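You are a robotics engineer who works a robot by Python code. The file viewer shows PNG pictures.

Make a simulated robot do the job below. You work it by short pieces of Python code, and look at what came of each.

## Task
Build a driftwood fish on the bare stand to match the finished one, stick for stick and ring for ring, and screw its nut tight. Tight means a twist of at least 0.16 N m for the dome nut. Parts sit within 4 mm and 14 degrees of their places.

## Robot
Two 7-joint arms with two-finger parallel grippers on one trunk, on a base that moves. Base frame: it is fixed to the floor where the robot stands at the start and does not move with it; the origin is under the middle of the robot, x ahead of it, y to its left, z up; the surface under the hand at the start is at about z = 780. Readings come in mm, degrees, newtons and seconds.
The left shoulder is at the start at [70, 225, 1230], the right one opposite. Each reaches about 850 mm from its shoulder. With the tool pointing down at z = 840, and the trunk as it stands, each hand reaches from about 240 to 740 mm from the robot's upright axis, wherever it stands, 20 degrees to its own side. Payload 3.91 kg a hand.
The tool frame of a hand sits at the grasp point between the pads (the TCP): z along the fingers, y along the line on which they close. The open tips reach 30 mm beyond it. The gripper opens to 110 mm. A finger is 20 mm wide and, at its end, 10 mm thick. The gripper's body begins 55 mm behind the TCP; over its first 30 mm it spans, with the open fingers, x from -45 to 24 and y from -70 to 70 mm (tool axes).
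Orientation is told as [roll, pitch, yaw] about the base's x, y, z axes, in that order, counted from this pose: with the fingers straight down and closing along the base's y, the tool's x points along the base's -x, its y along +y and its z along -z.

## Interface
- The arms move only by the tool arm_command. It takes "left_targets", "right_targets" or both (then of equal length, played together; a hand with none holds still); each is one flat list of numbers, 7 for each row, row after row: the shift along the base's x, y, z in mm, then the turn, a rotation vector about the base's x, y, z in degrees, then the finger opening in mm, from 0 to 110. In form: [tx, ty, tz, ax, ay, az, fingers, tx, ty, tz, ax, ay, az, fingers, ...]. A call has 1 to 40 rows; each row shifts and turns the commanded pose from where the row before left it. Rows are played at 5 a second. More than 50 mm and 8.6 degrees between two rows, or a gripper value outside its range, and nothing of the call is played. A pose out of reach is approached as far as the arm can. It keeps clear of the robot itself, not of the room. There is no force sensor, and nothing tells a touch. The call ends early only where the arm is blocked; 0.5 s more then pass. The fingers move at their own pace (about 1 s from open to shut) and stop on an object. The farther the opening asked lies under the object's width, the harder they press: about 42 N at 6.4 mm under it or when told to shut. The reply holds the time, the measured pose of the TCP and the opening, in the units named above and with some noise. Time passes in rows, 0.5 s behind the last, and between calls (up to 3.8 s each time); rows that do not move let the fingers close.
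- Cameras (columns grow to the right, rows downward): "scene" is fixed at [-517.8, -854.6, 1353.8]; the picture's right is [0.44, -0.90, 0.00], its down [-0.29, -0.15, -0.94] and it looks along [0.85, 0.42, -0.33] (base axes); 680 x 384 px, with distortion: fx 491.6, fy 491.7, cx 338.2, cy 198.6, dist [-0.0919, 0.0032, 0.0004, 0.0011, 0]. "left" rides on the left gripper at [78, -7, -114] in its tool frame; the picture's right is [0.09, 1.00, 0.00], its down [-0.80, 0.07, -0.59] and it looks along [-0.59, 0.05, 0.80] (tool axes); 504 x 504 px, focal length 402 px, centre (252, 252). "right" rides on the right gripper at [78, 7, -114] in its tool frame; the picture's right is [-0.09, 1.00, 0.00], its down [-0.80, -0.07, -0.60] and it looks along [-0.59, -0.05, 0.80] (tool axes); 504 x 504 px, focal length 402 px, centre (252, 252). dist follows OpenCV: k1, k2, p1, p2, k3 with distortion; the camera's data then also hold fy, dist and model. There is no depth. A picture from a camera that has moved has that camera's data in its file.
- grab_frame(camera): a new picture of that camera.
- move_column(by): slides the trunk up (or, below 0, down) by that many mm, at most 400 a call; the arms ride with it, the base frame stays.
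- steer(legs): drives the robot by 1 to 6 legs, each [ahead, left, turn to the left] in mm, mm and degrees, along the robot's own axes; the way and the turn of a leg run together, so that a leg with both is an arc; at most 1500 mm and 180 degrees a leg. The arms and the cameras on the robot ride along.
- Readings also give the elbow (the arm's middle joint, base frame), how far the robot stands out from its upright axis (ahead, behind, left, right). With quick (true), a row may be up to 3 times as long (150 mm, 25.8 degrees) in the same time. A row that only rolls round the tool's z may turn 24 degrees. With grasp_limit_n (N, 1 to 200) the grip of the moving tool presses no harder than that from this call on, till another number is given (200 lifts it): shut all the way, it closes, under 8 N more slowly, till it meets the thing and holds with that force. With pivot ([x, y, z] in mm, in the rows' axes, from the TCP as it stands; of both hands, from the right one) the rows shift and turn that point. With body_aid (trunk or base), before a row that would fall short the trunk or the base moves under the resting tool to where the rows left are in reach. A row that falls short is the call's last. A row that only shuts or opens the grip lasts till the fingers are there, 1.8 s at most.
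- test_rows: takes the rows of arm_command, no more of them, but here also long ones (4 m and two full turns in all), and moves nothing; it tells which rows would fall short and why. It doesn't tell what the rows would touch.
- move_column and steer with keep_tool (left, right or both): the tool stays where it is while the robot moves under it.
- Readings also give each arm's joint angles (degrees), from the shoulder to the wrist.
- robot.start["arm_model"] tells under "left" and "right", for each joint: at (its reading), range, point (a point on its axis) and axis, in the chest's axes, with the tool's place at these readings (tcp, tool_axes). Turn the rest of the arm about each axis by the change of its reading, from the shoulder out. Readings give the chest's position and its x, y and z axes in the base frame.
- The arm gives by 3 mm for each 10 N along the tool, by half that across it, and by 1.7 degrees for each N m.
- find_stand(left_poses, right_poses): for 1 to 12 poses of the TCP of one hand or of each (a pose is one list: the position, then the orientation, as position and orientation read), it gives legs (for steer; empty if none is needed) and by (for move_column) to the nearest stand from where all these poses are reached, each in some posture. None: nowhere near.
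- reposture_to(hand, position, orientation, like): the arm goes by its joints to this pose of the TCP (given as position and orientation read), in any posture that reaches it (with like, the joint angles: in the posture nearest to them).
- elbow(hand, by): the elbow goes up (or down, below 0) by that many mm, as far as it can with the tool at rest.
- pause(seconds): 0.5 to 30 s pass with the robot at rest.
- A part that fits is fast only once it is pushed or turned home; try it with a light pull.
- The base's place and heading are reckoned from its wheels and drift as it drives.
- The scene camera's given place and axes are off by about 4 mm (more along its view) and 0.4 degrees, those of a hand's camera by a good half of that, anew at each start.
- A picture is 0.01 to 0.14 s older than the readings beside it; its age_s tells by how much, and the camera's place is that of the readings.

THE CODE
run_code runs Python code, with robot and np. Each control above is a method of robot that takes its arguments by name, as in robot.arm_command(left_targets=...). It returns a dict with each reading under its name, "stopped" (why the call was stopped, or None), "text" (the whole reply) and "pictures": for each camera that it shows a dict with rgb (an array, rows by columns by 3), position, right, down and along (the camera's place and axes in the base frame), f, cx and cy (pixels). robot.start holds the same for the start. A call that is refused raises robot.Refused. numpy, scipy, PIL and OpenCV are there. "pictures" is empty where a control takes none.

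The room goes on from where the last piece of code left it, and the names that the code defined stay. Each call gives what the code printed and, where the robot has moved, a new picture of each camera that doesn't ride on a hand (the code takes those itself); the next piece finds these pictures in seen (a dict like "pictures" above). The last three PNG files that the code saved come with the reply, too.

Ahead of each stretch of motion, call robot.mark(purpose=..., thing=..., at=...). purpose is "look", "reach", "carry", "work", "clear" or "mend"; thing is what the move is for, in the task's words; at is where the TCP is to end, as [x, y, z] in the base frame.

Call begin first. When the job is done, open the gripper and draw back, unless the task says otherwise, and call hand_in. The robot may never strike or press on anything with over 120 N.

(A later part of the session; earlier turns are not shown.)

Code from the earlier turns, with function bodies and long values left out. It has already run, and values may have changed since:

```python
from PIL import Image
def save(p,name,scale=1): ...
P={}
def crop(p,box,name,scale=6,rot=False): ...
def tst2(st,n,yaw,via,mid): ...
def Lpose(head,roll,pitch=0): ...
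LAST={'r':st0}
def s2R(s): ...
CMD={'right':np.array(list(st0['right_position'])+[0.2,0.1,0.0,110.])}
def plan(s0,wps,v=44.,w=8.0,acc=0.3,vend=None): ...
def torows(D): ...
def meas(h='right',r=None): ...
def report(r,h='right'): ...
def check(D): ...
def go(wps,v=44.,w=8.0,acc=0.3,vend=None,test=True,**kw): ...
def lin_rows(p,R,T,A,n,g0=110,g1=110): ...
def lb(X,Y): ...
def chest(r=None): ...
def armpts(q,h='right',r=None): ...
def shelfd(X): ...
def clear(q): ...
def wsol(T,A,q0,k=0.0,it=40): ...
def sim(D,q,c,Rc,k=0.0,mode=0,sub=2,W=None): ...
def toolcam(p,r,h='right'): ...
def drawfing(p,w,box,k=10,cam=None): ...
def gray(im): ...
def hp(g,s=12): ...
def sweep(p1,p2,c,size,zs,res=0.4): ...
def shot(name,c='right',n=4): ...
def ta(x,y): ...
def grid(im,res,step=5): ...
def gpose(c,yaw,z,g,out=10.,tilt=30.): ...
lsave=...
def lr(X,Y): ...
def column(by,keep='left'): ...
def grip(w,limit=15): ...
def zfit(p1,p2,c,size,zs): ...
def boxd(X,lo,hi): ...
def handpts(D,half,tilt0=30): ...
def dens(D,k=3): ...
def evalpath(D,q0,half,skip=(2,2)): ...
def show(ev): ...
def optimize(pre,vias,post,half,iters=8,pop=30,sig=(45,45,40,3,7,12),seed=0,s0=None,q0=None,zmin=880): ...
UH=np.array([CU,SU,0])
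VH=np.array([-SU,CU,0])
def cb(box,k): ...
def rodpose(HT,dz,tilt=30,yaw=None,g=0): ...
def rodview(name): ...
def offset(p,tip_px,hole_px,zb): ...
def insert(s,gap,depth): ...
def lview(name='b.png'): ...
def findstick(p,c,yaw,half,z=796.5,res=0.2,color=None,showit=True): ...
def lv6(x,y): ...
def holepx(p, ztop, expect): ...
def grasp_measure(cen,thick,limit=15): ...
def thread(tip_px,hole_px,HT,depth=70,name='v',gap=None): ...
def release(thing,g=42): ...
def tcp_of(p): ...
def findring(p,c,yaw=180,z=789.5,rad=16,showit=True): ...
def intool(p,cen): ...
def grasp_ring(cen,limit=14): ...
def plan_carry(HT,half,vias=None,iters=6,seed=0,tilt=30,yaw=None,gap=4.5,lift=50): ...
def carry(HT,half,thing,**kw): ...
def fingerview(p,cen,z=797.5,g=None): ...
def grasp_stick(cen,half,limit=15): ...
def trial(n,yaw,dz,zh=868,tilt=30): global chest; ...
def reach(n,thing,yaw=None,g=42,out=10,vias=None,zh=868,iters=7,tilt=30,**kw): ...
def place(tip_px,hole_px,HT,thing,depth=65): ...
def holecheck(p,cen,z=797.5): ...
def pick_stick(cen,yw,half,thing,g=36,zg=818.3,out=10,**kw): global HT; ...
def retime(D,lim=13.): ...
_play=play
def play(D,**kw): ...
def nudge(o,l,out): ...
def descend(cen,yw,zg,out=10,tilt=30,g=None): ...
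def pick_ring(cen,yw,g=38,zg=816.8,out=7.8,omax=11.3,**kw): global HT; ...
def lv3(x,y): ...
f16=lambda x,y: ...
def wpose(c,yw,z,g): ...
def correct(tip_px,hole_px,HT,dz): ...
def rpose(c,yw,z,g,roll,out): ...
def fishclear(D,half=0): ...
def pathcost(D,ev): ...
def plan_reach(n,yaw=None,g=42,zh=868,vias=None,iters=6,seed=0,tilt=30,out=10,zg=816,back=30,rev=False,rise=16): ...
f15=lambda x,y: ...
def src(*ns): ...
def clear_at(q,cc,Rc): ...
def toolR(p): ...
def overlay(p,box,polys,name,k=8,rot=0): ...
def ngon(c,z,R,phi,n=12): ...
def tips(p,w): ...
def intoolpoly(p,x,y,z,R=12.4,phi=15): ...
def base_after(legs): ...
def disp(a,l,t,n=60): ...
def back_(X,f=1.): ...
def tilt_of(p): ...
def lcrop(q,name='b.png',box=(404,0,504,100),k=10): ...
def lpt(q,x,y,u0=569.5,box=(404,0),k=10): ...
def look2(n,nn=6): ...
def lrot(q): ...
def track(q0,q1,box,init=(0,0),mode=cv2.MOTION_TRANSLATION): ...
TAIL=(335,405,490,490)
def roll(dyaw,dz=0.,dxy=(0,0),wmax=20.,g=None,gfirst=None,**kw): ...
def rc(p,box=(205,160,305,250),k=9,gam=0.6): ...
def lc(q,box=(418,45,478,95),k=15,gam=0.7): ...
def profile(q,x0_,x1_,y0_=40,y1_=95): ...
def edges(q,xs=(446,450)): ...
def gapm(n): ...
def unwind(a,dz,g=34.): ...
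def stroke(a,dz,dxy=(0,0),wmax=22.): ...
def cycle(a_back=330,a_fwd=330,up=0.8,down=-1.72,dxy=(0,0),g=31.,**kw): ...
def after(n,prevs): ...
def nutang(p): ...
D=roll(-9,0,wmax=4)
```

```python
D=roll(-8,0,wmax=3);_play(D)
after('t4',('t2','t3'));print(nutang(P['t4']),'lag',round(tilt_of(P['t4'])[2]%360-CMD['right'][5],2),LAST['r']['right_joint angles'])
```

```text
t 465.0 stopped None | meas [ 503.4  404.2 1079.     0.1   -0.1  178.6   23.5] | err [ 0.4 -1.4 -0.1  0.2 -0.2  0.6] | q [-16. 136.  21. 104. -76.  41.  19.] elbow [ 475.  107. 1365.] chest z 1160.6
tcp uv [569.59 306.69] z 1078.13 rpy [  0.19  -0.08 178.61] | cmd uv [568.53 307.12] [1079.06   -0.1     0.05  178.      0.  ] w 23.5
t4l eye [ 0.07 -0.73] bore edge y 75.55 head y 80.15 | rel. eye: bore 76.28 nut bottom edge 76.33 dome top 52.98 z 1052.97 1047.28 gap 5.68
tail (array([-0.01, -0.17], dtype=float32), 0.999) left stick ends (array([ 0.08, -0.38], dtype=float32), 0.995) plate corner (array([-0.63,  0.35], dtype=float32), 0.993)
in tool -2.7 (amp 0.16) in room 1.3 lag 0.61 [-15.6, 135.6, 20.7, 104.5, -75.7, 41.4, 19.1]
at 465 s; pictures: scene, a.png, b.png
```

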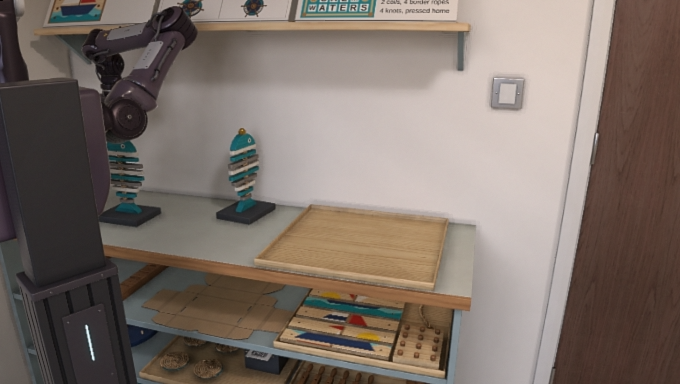

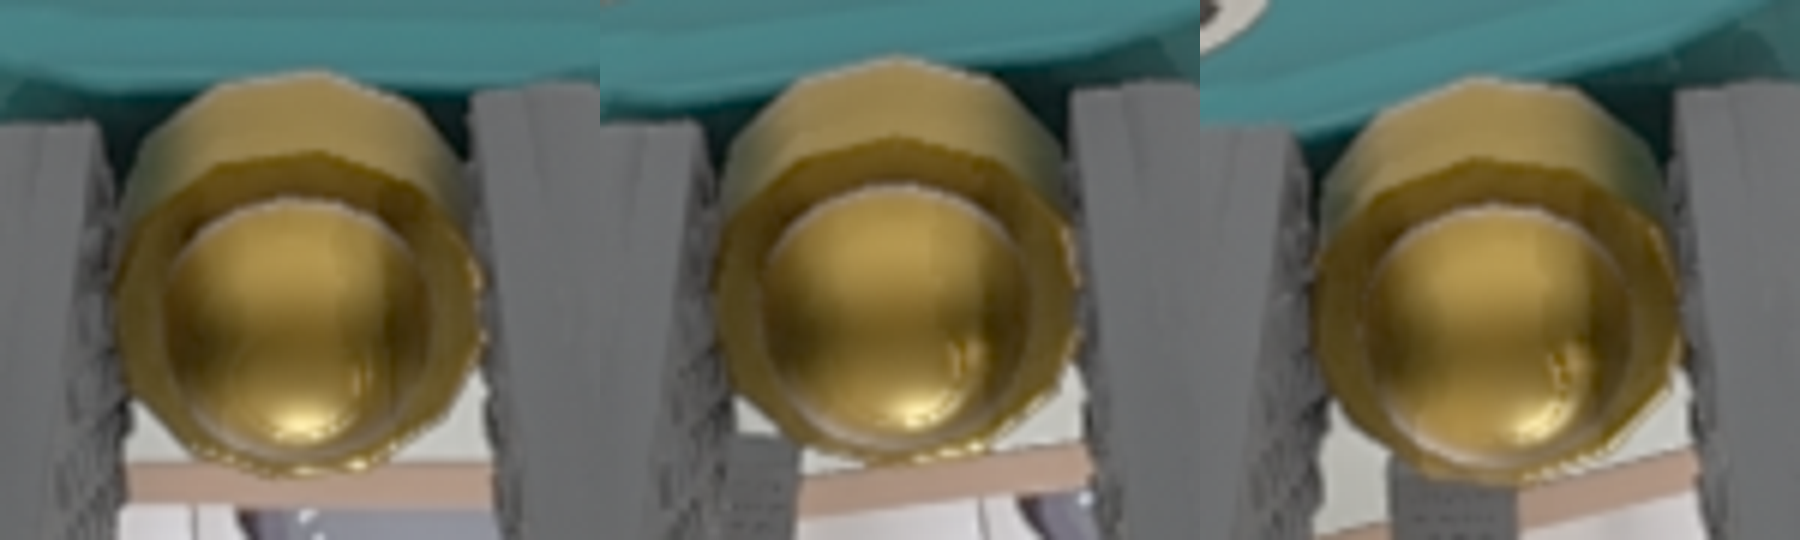

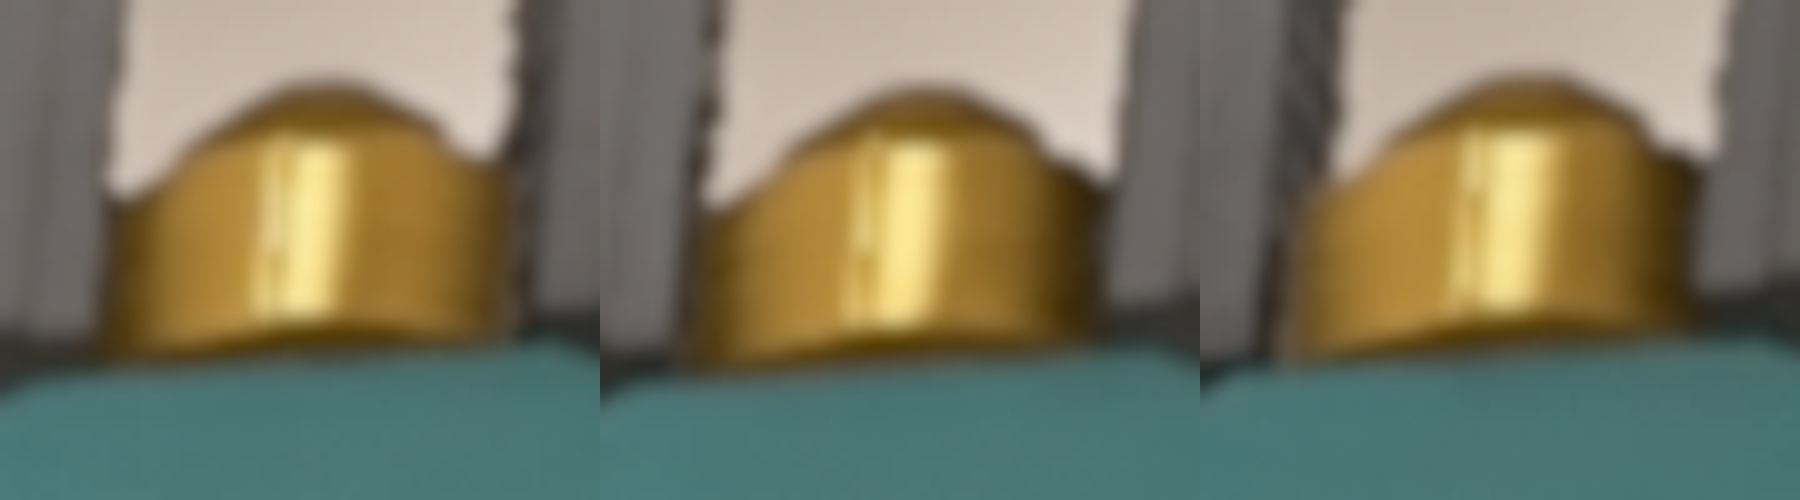

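```python
s=CMD['right'].copy();D=np.vstack([s,roll(-4,0,wmax=2)]);_play(D,grasp_limit_n=30)
after('t5',('t3','t4'));print(nutang(P['t5']),'lag',round(tilt_of(P['t5'])[2]%360-CMD['right'][5],2),LAST['r']['right_joint angles'])
```

```text
t 466.2 stopped None | meas [ 503.   403.5 1078.6    0.2    0.1  174.6   23.3] | err [-0.  -2.1 -0.5  0.3  0.   0.6] | q [-15. 138.  18. 105. -73.  43.  24.] elbow [ 471.  104. 1373.] chest z 1160.3
tcp uv [568.51 305.67] z 1079.64 rpy [  0.09   0.14 174.56] | cmd uv [568.53 307.12] [1079.06   -0.1     0.05  174.      0.  ] w 23.3
t5l eye [-0.15  0.08] bore edge y 76.55 head y 78.05 | rel. eye: bore 76.47 nut bottom edge 76.52 dome top 53.07 z 1053.15 1049.34 gap 3.80
tail (array([0.1 , 0.61], dtype=float32), 0.997) left stick ends (array([0.32, 0.36], dtype=float32), 0.997) plate corner (array([-0.95,  0.63], dtype=float32), 0.992)
in tool -6.7 (amp 0.13) in room 1.2 lag 0.56 [-14.6, 137.5, 18.5, 104.9, -73.2, 42.7, 24.1]
at 466 s; pictures: scene, a.png, b.png
```

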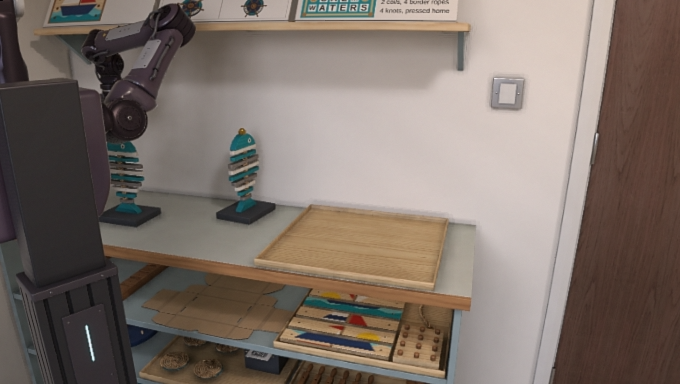

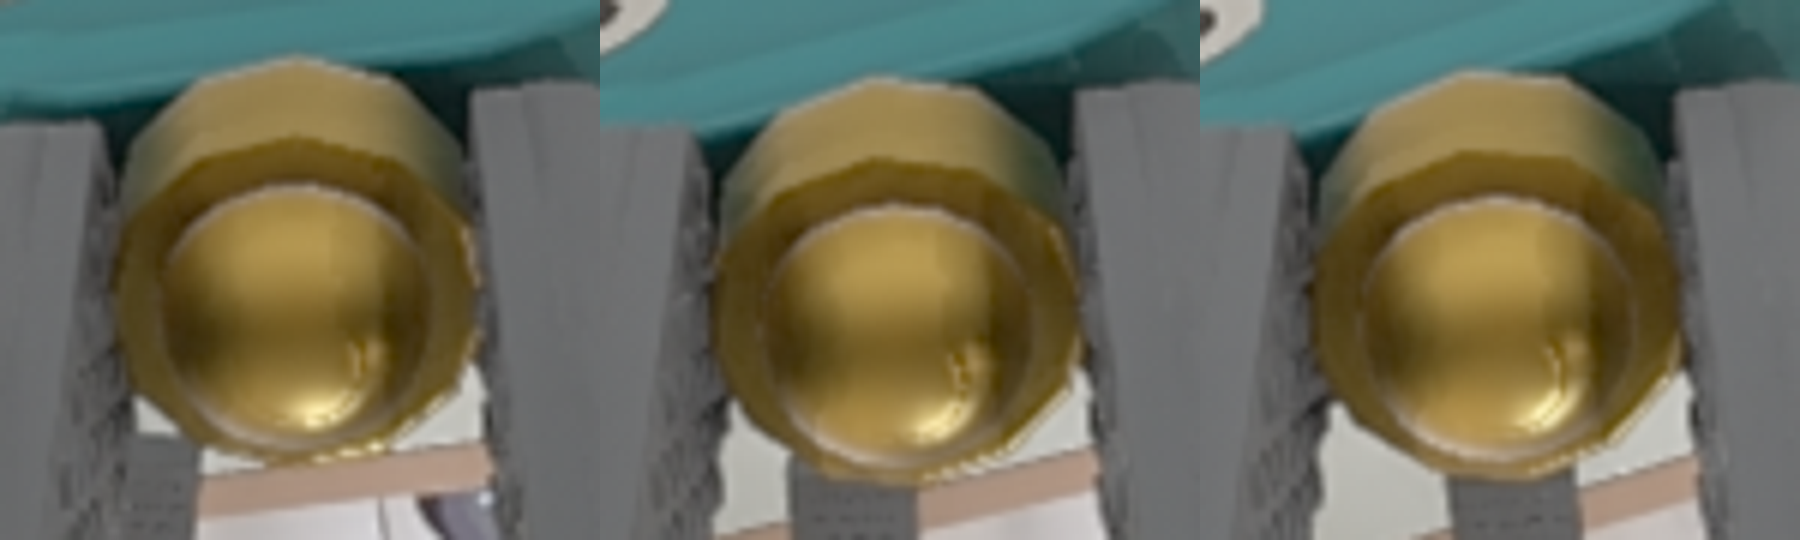

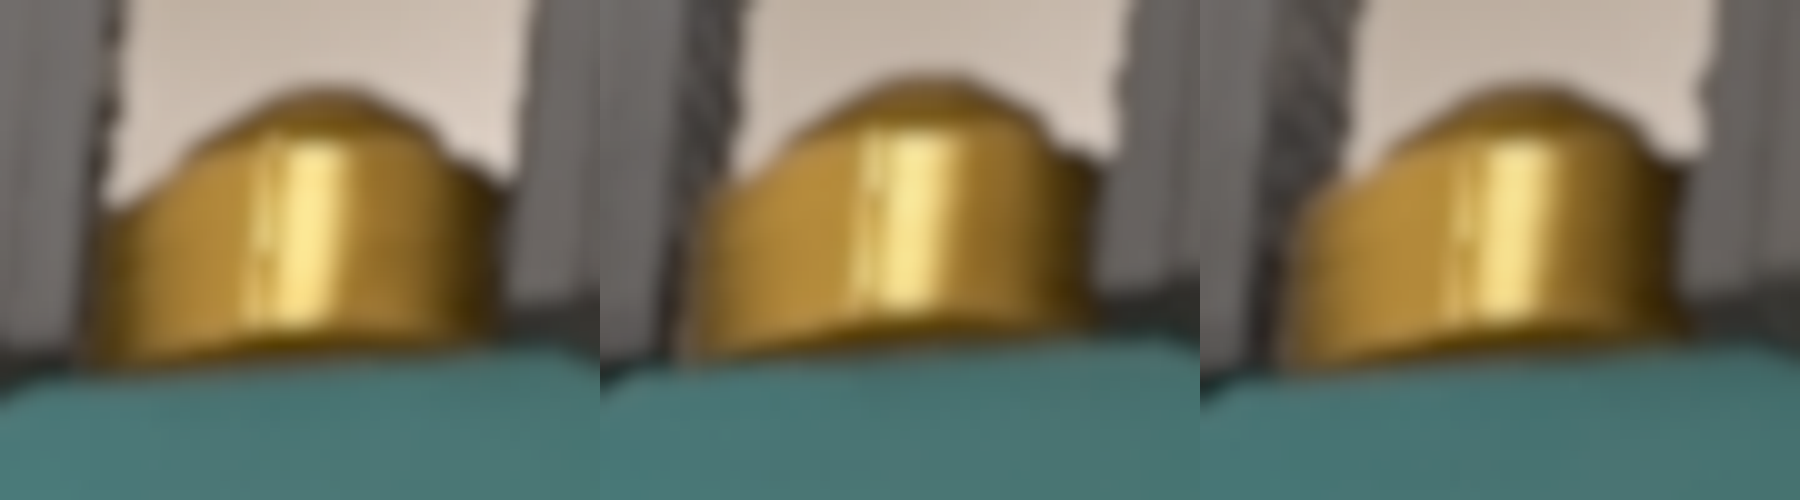

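```python
pa=shot('ta',n=16);ya=tilt_of(pa)
robot.mark(purpose='clear',thing='dome nut',at=[float(x) for x in CMD['right'][:3]])
r=robot.arm_command(right_targets=[0,0,0,0,0,0,44.]);LAST['r']=r;CMD['right'][6]=44.;report(r)
pb=shot('tb',n=16);yb=tilt_of(pb);print(ya,yb,'spring back',(ya[2]-yb[2]).round(2),'->',((ya[2]-yb[2])/1.7).round(2),'N m')
q=shot('tbl','left',n=8);gapm('tbl');print('tail',track(P['n5l'],q,TAIL));print(nutang(pa),nutang(pb))
save(pa,'a.png',2);save(pb,'b.png',2);Image.fromarray(np.hstack([lc(P['u1l']),lc(q)])).save('c.png')
```

```text
t 467.1 stopped None | meas [ 502.2  405.1 1078.7    0.2    0.1  174.2   43.4] | err [-0.8 -0.5 -0.4  0.3  0.   0.2] | q [-15. 138.  19. 105. -73.  43.  25.] elbow [ 471.  104. 1373.] chest z 1159.4
[  0.09   0.14 174.56] [  0.2    0.09 174.02] spring back 0.54 -> 0.32 N m
tbl eye [ 0.6 -0.5] bore edge y 76.20 head y 80.30 | rel. eye: bore 76.70 nut bottom edge 76.75 dome top 52.90 z 1053.04 1047.67 gap 5.38
tail (array([0.73, 0.62], dtype=float32), 0.997)
in tool -6.3 (amp 0.14) in room 0.9 in tool -0.9 (amp 0.02) in room 25.0
at 467 s; pictures: scene, a.png, b.png, c.png
```

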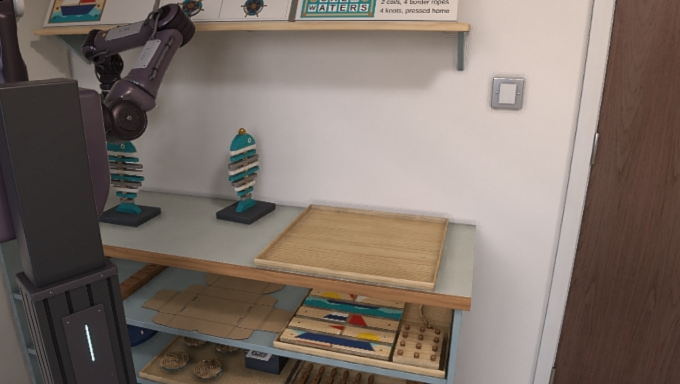

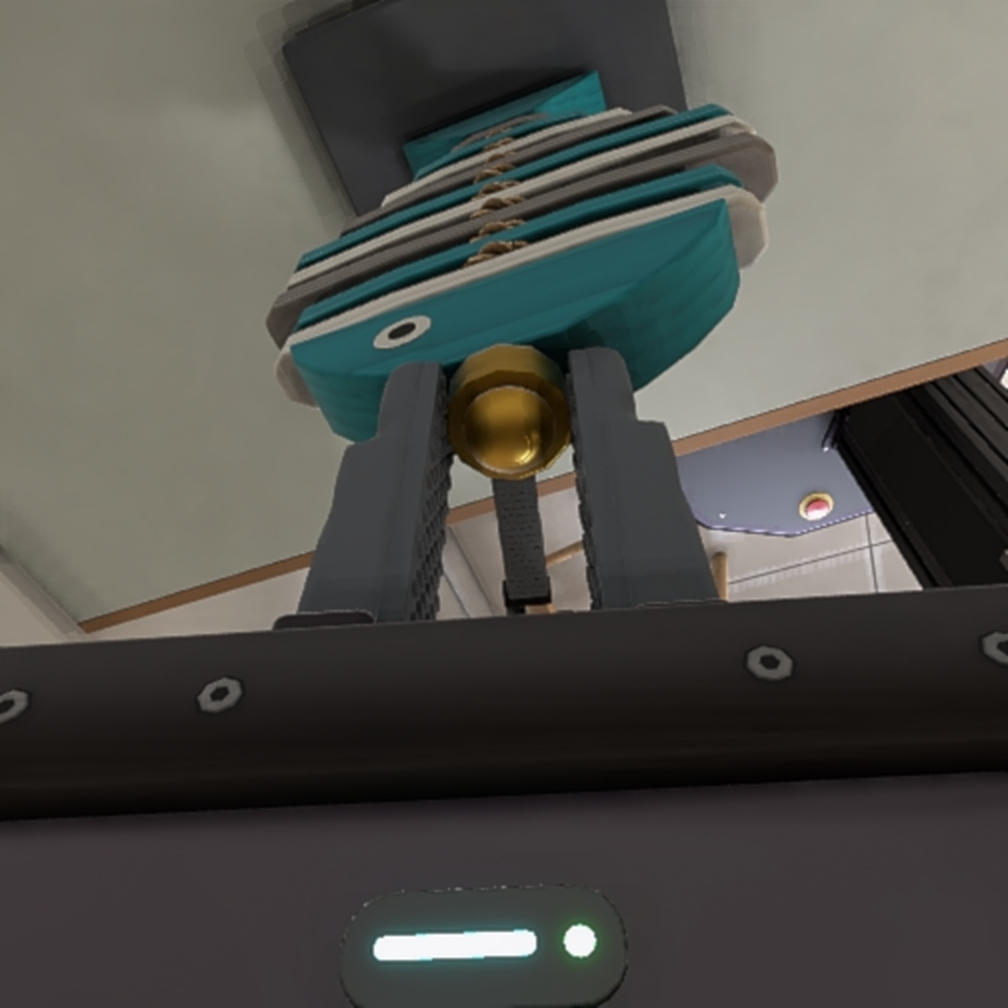

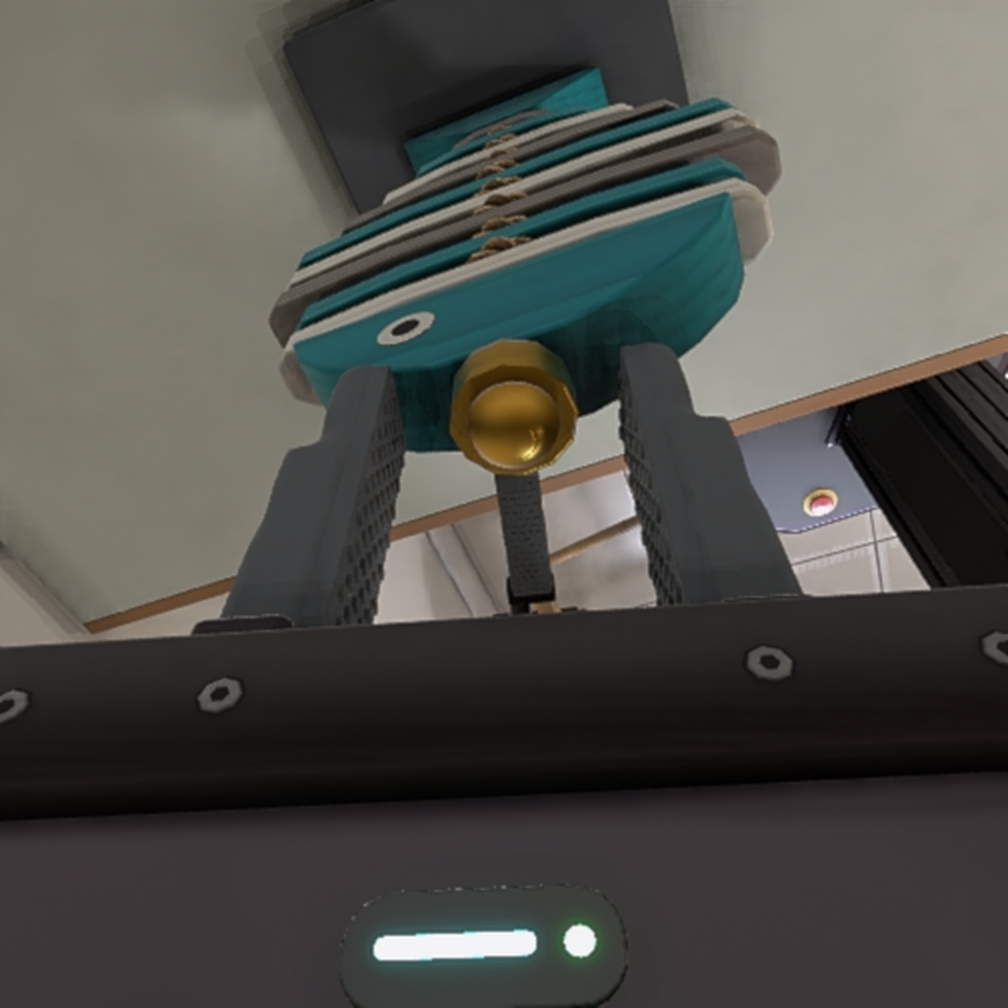

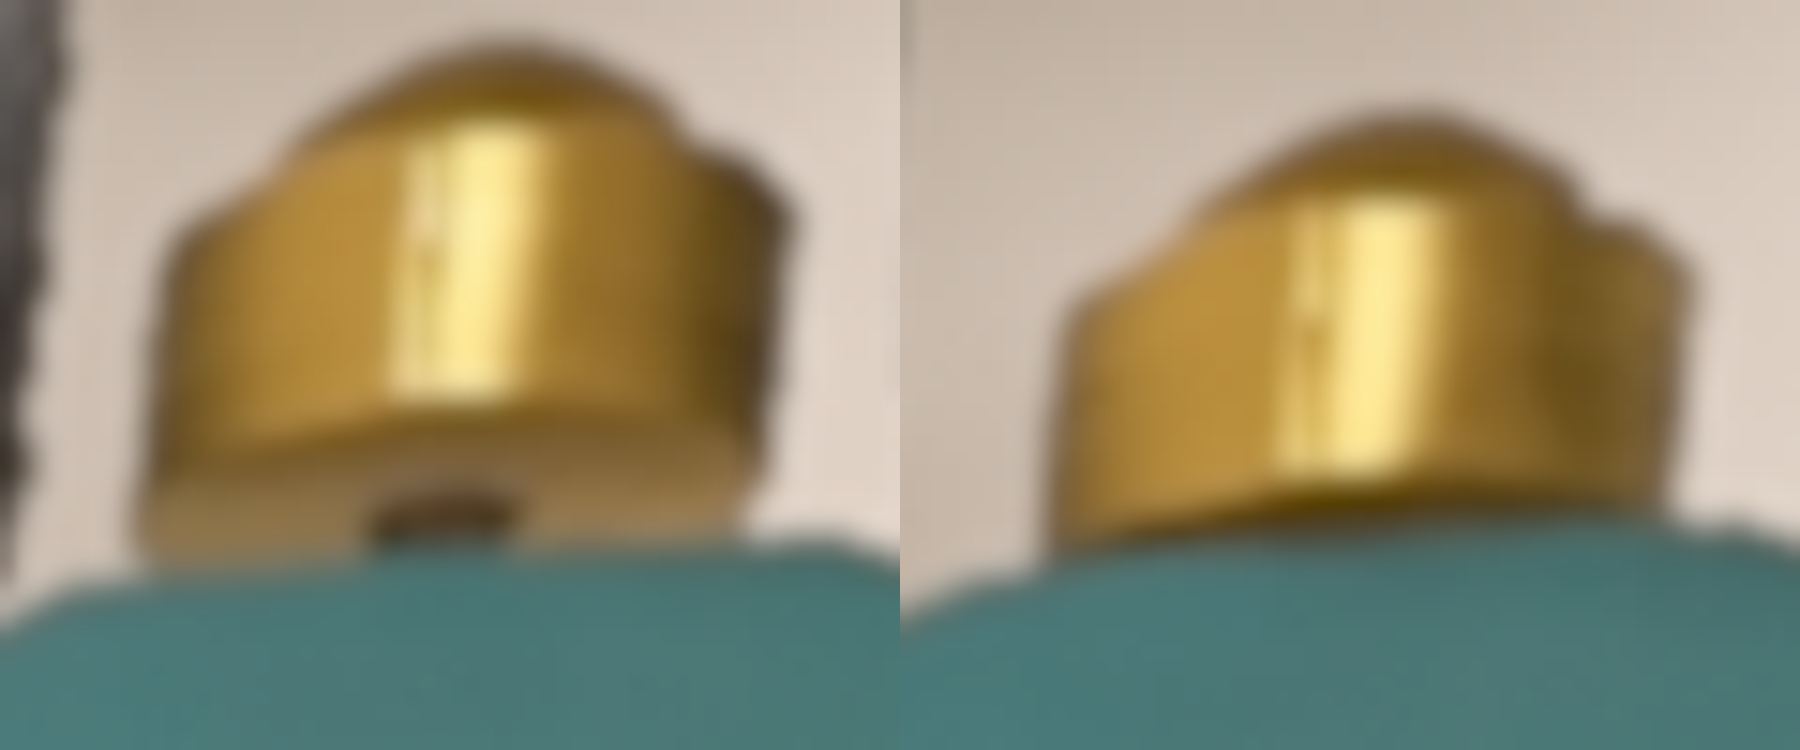

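```python
s=CMD['right'].copy();dx=np.array([np.cos(np.radians(174)),np.sin(np.radians(174)),0])
w1=s+np.r_[12*dx+[0,0,12],0,0,0,0];w2=s+np.r_[55*dx+[0,0,30],0,0,0,10]
end=np.r_[420*UH+230*VH+[0,0,1125],0,0,174,70]
D=plan(s,[w1,w2,end],v=36,acc=0.3);Q,E=sim(D,LAST['r']['right_joint angles'],*chest(),0.1,1)
print(check(D),len(D),[round(clear(q_)) for q_ in Q],Q[-1].round(),E.max());print(D.round())
ok=check(D)=='ok' and min(clear(q_) for q_ in Q)>18
if ok:
    robot.mark(purpose='clear',thing='driftwood fish',at=[float(x) for x in end[:3]])
    _play(D)
    ps=shot('sf','scene',n=8);crop(ps,(85,105,295,245),'a.png',6);q=shot('lf','left',n=6);lsave(q,'b.png');p=shot('rf');save(p,'c.png',2)
```

```text
ok 10 [37, 35, 37, 47, 71, 87, 90, 92, 96, 99] [ 11. 135.  25. 133. -76.  56.  46.] 7.769818194680146e-06
[[ 503.  406. 1079.   -0.    0.  174.   44.]
 [ 499.  406. 1084.   -0.    0.  174.   44.]
 [ 486.  407. 1094.   -0.    0.  174.   44.]
 [ 461.  411. 1105.   -0.    0.  174.   51.]
 [ 428.  406. 1114.   -0.    0.  174.   58.]
 [ 403.  382. 1120.   -0.    0.  174.   64.]
 [ 386.  351. 1124.   -0.    0.  174.   67.]
 [ 377.  325. 1125.   -0.    0.  174.   69.]
 [ 373.  309. 1125.   -0.    0.  174.   70.]
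 [ 371.  303. 1125.    0.    0.  174.   70.]]
t 469.6 stopped None | meas [ 370.9  302.8 1123.     0.6    0.1  174.    69.7] | err [-0.2  0.1 -2.   0.6  0.1  0. ] | q [ 11. 135.  26. 134. -77.  57.  46.] elbow [ 446.    9. 1376.] chest z 1160.9
at 470 s; pictures: scene, a.png, b.png, c.png
```

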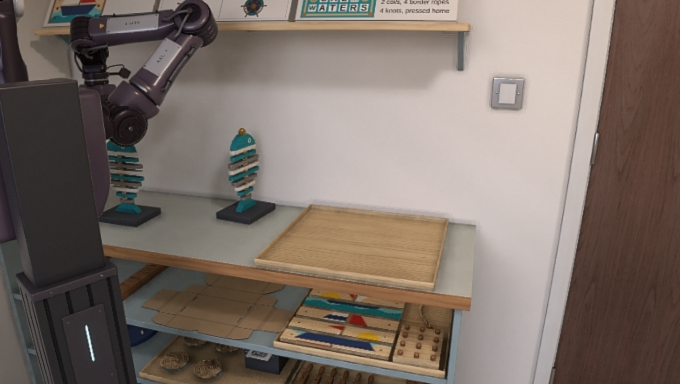

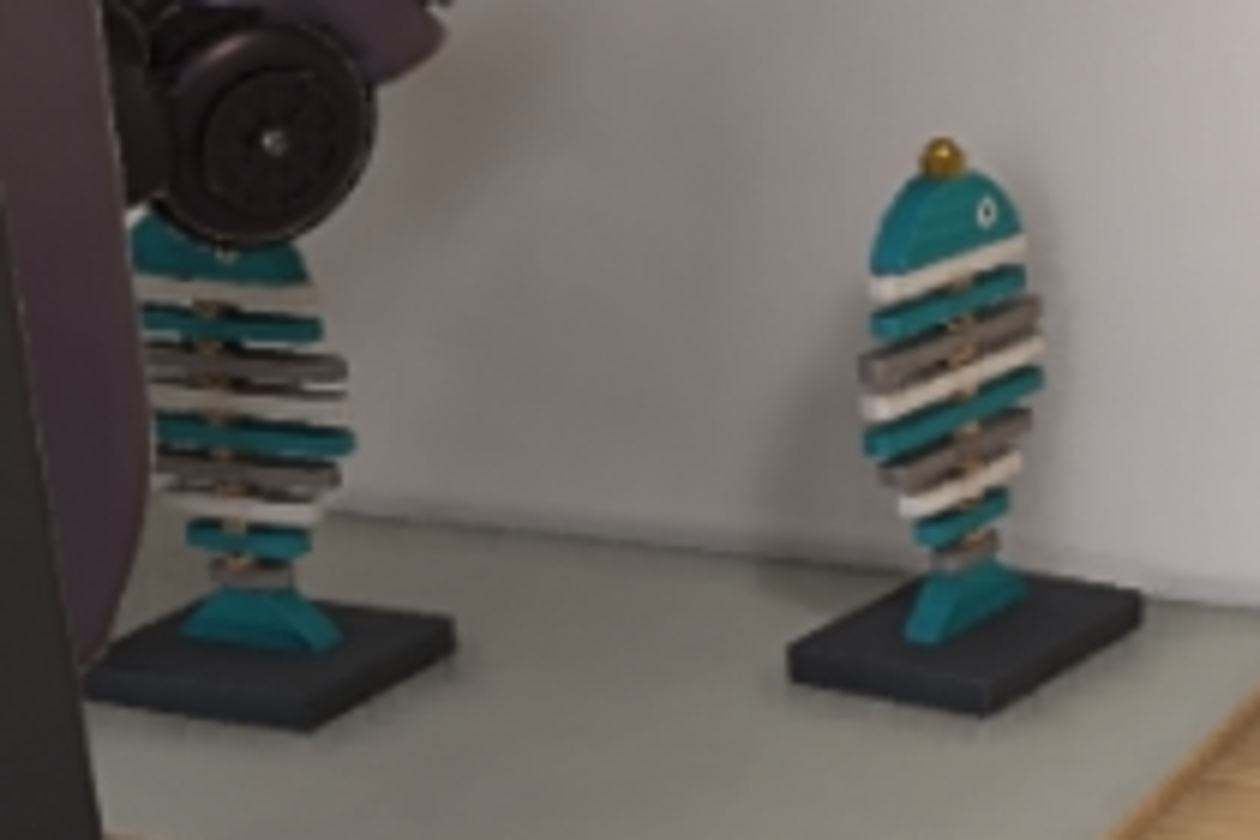

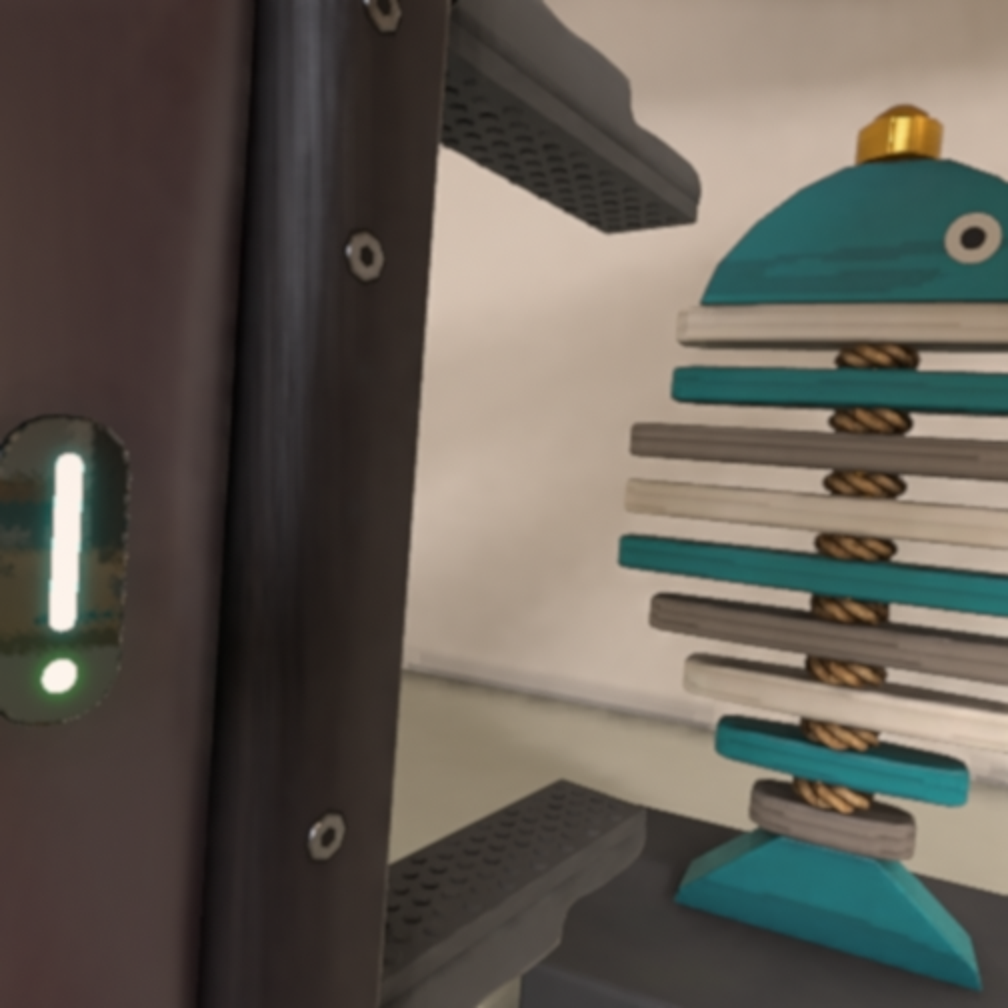

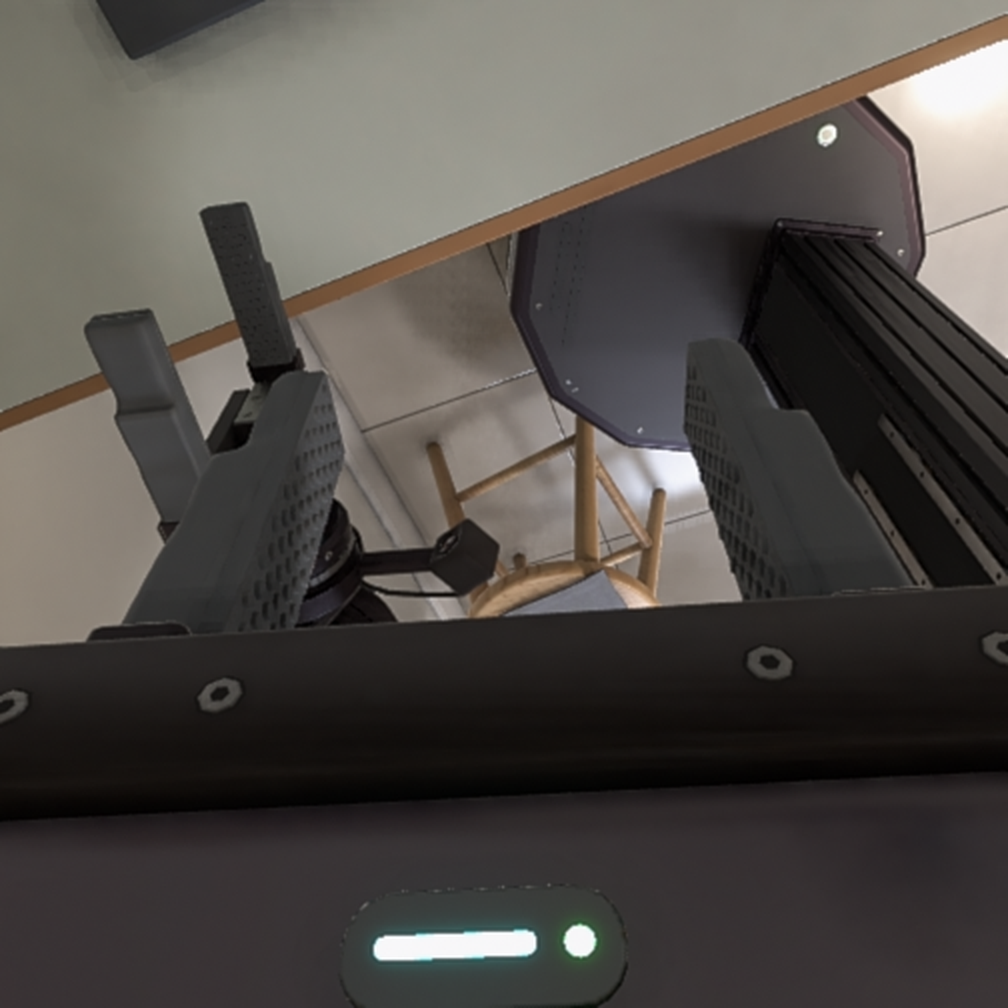

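Request:
hand_in()

```text
Handed in.
```

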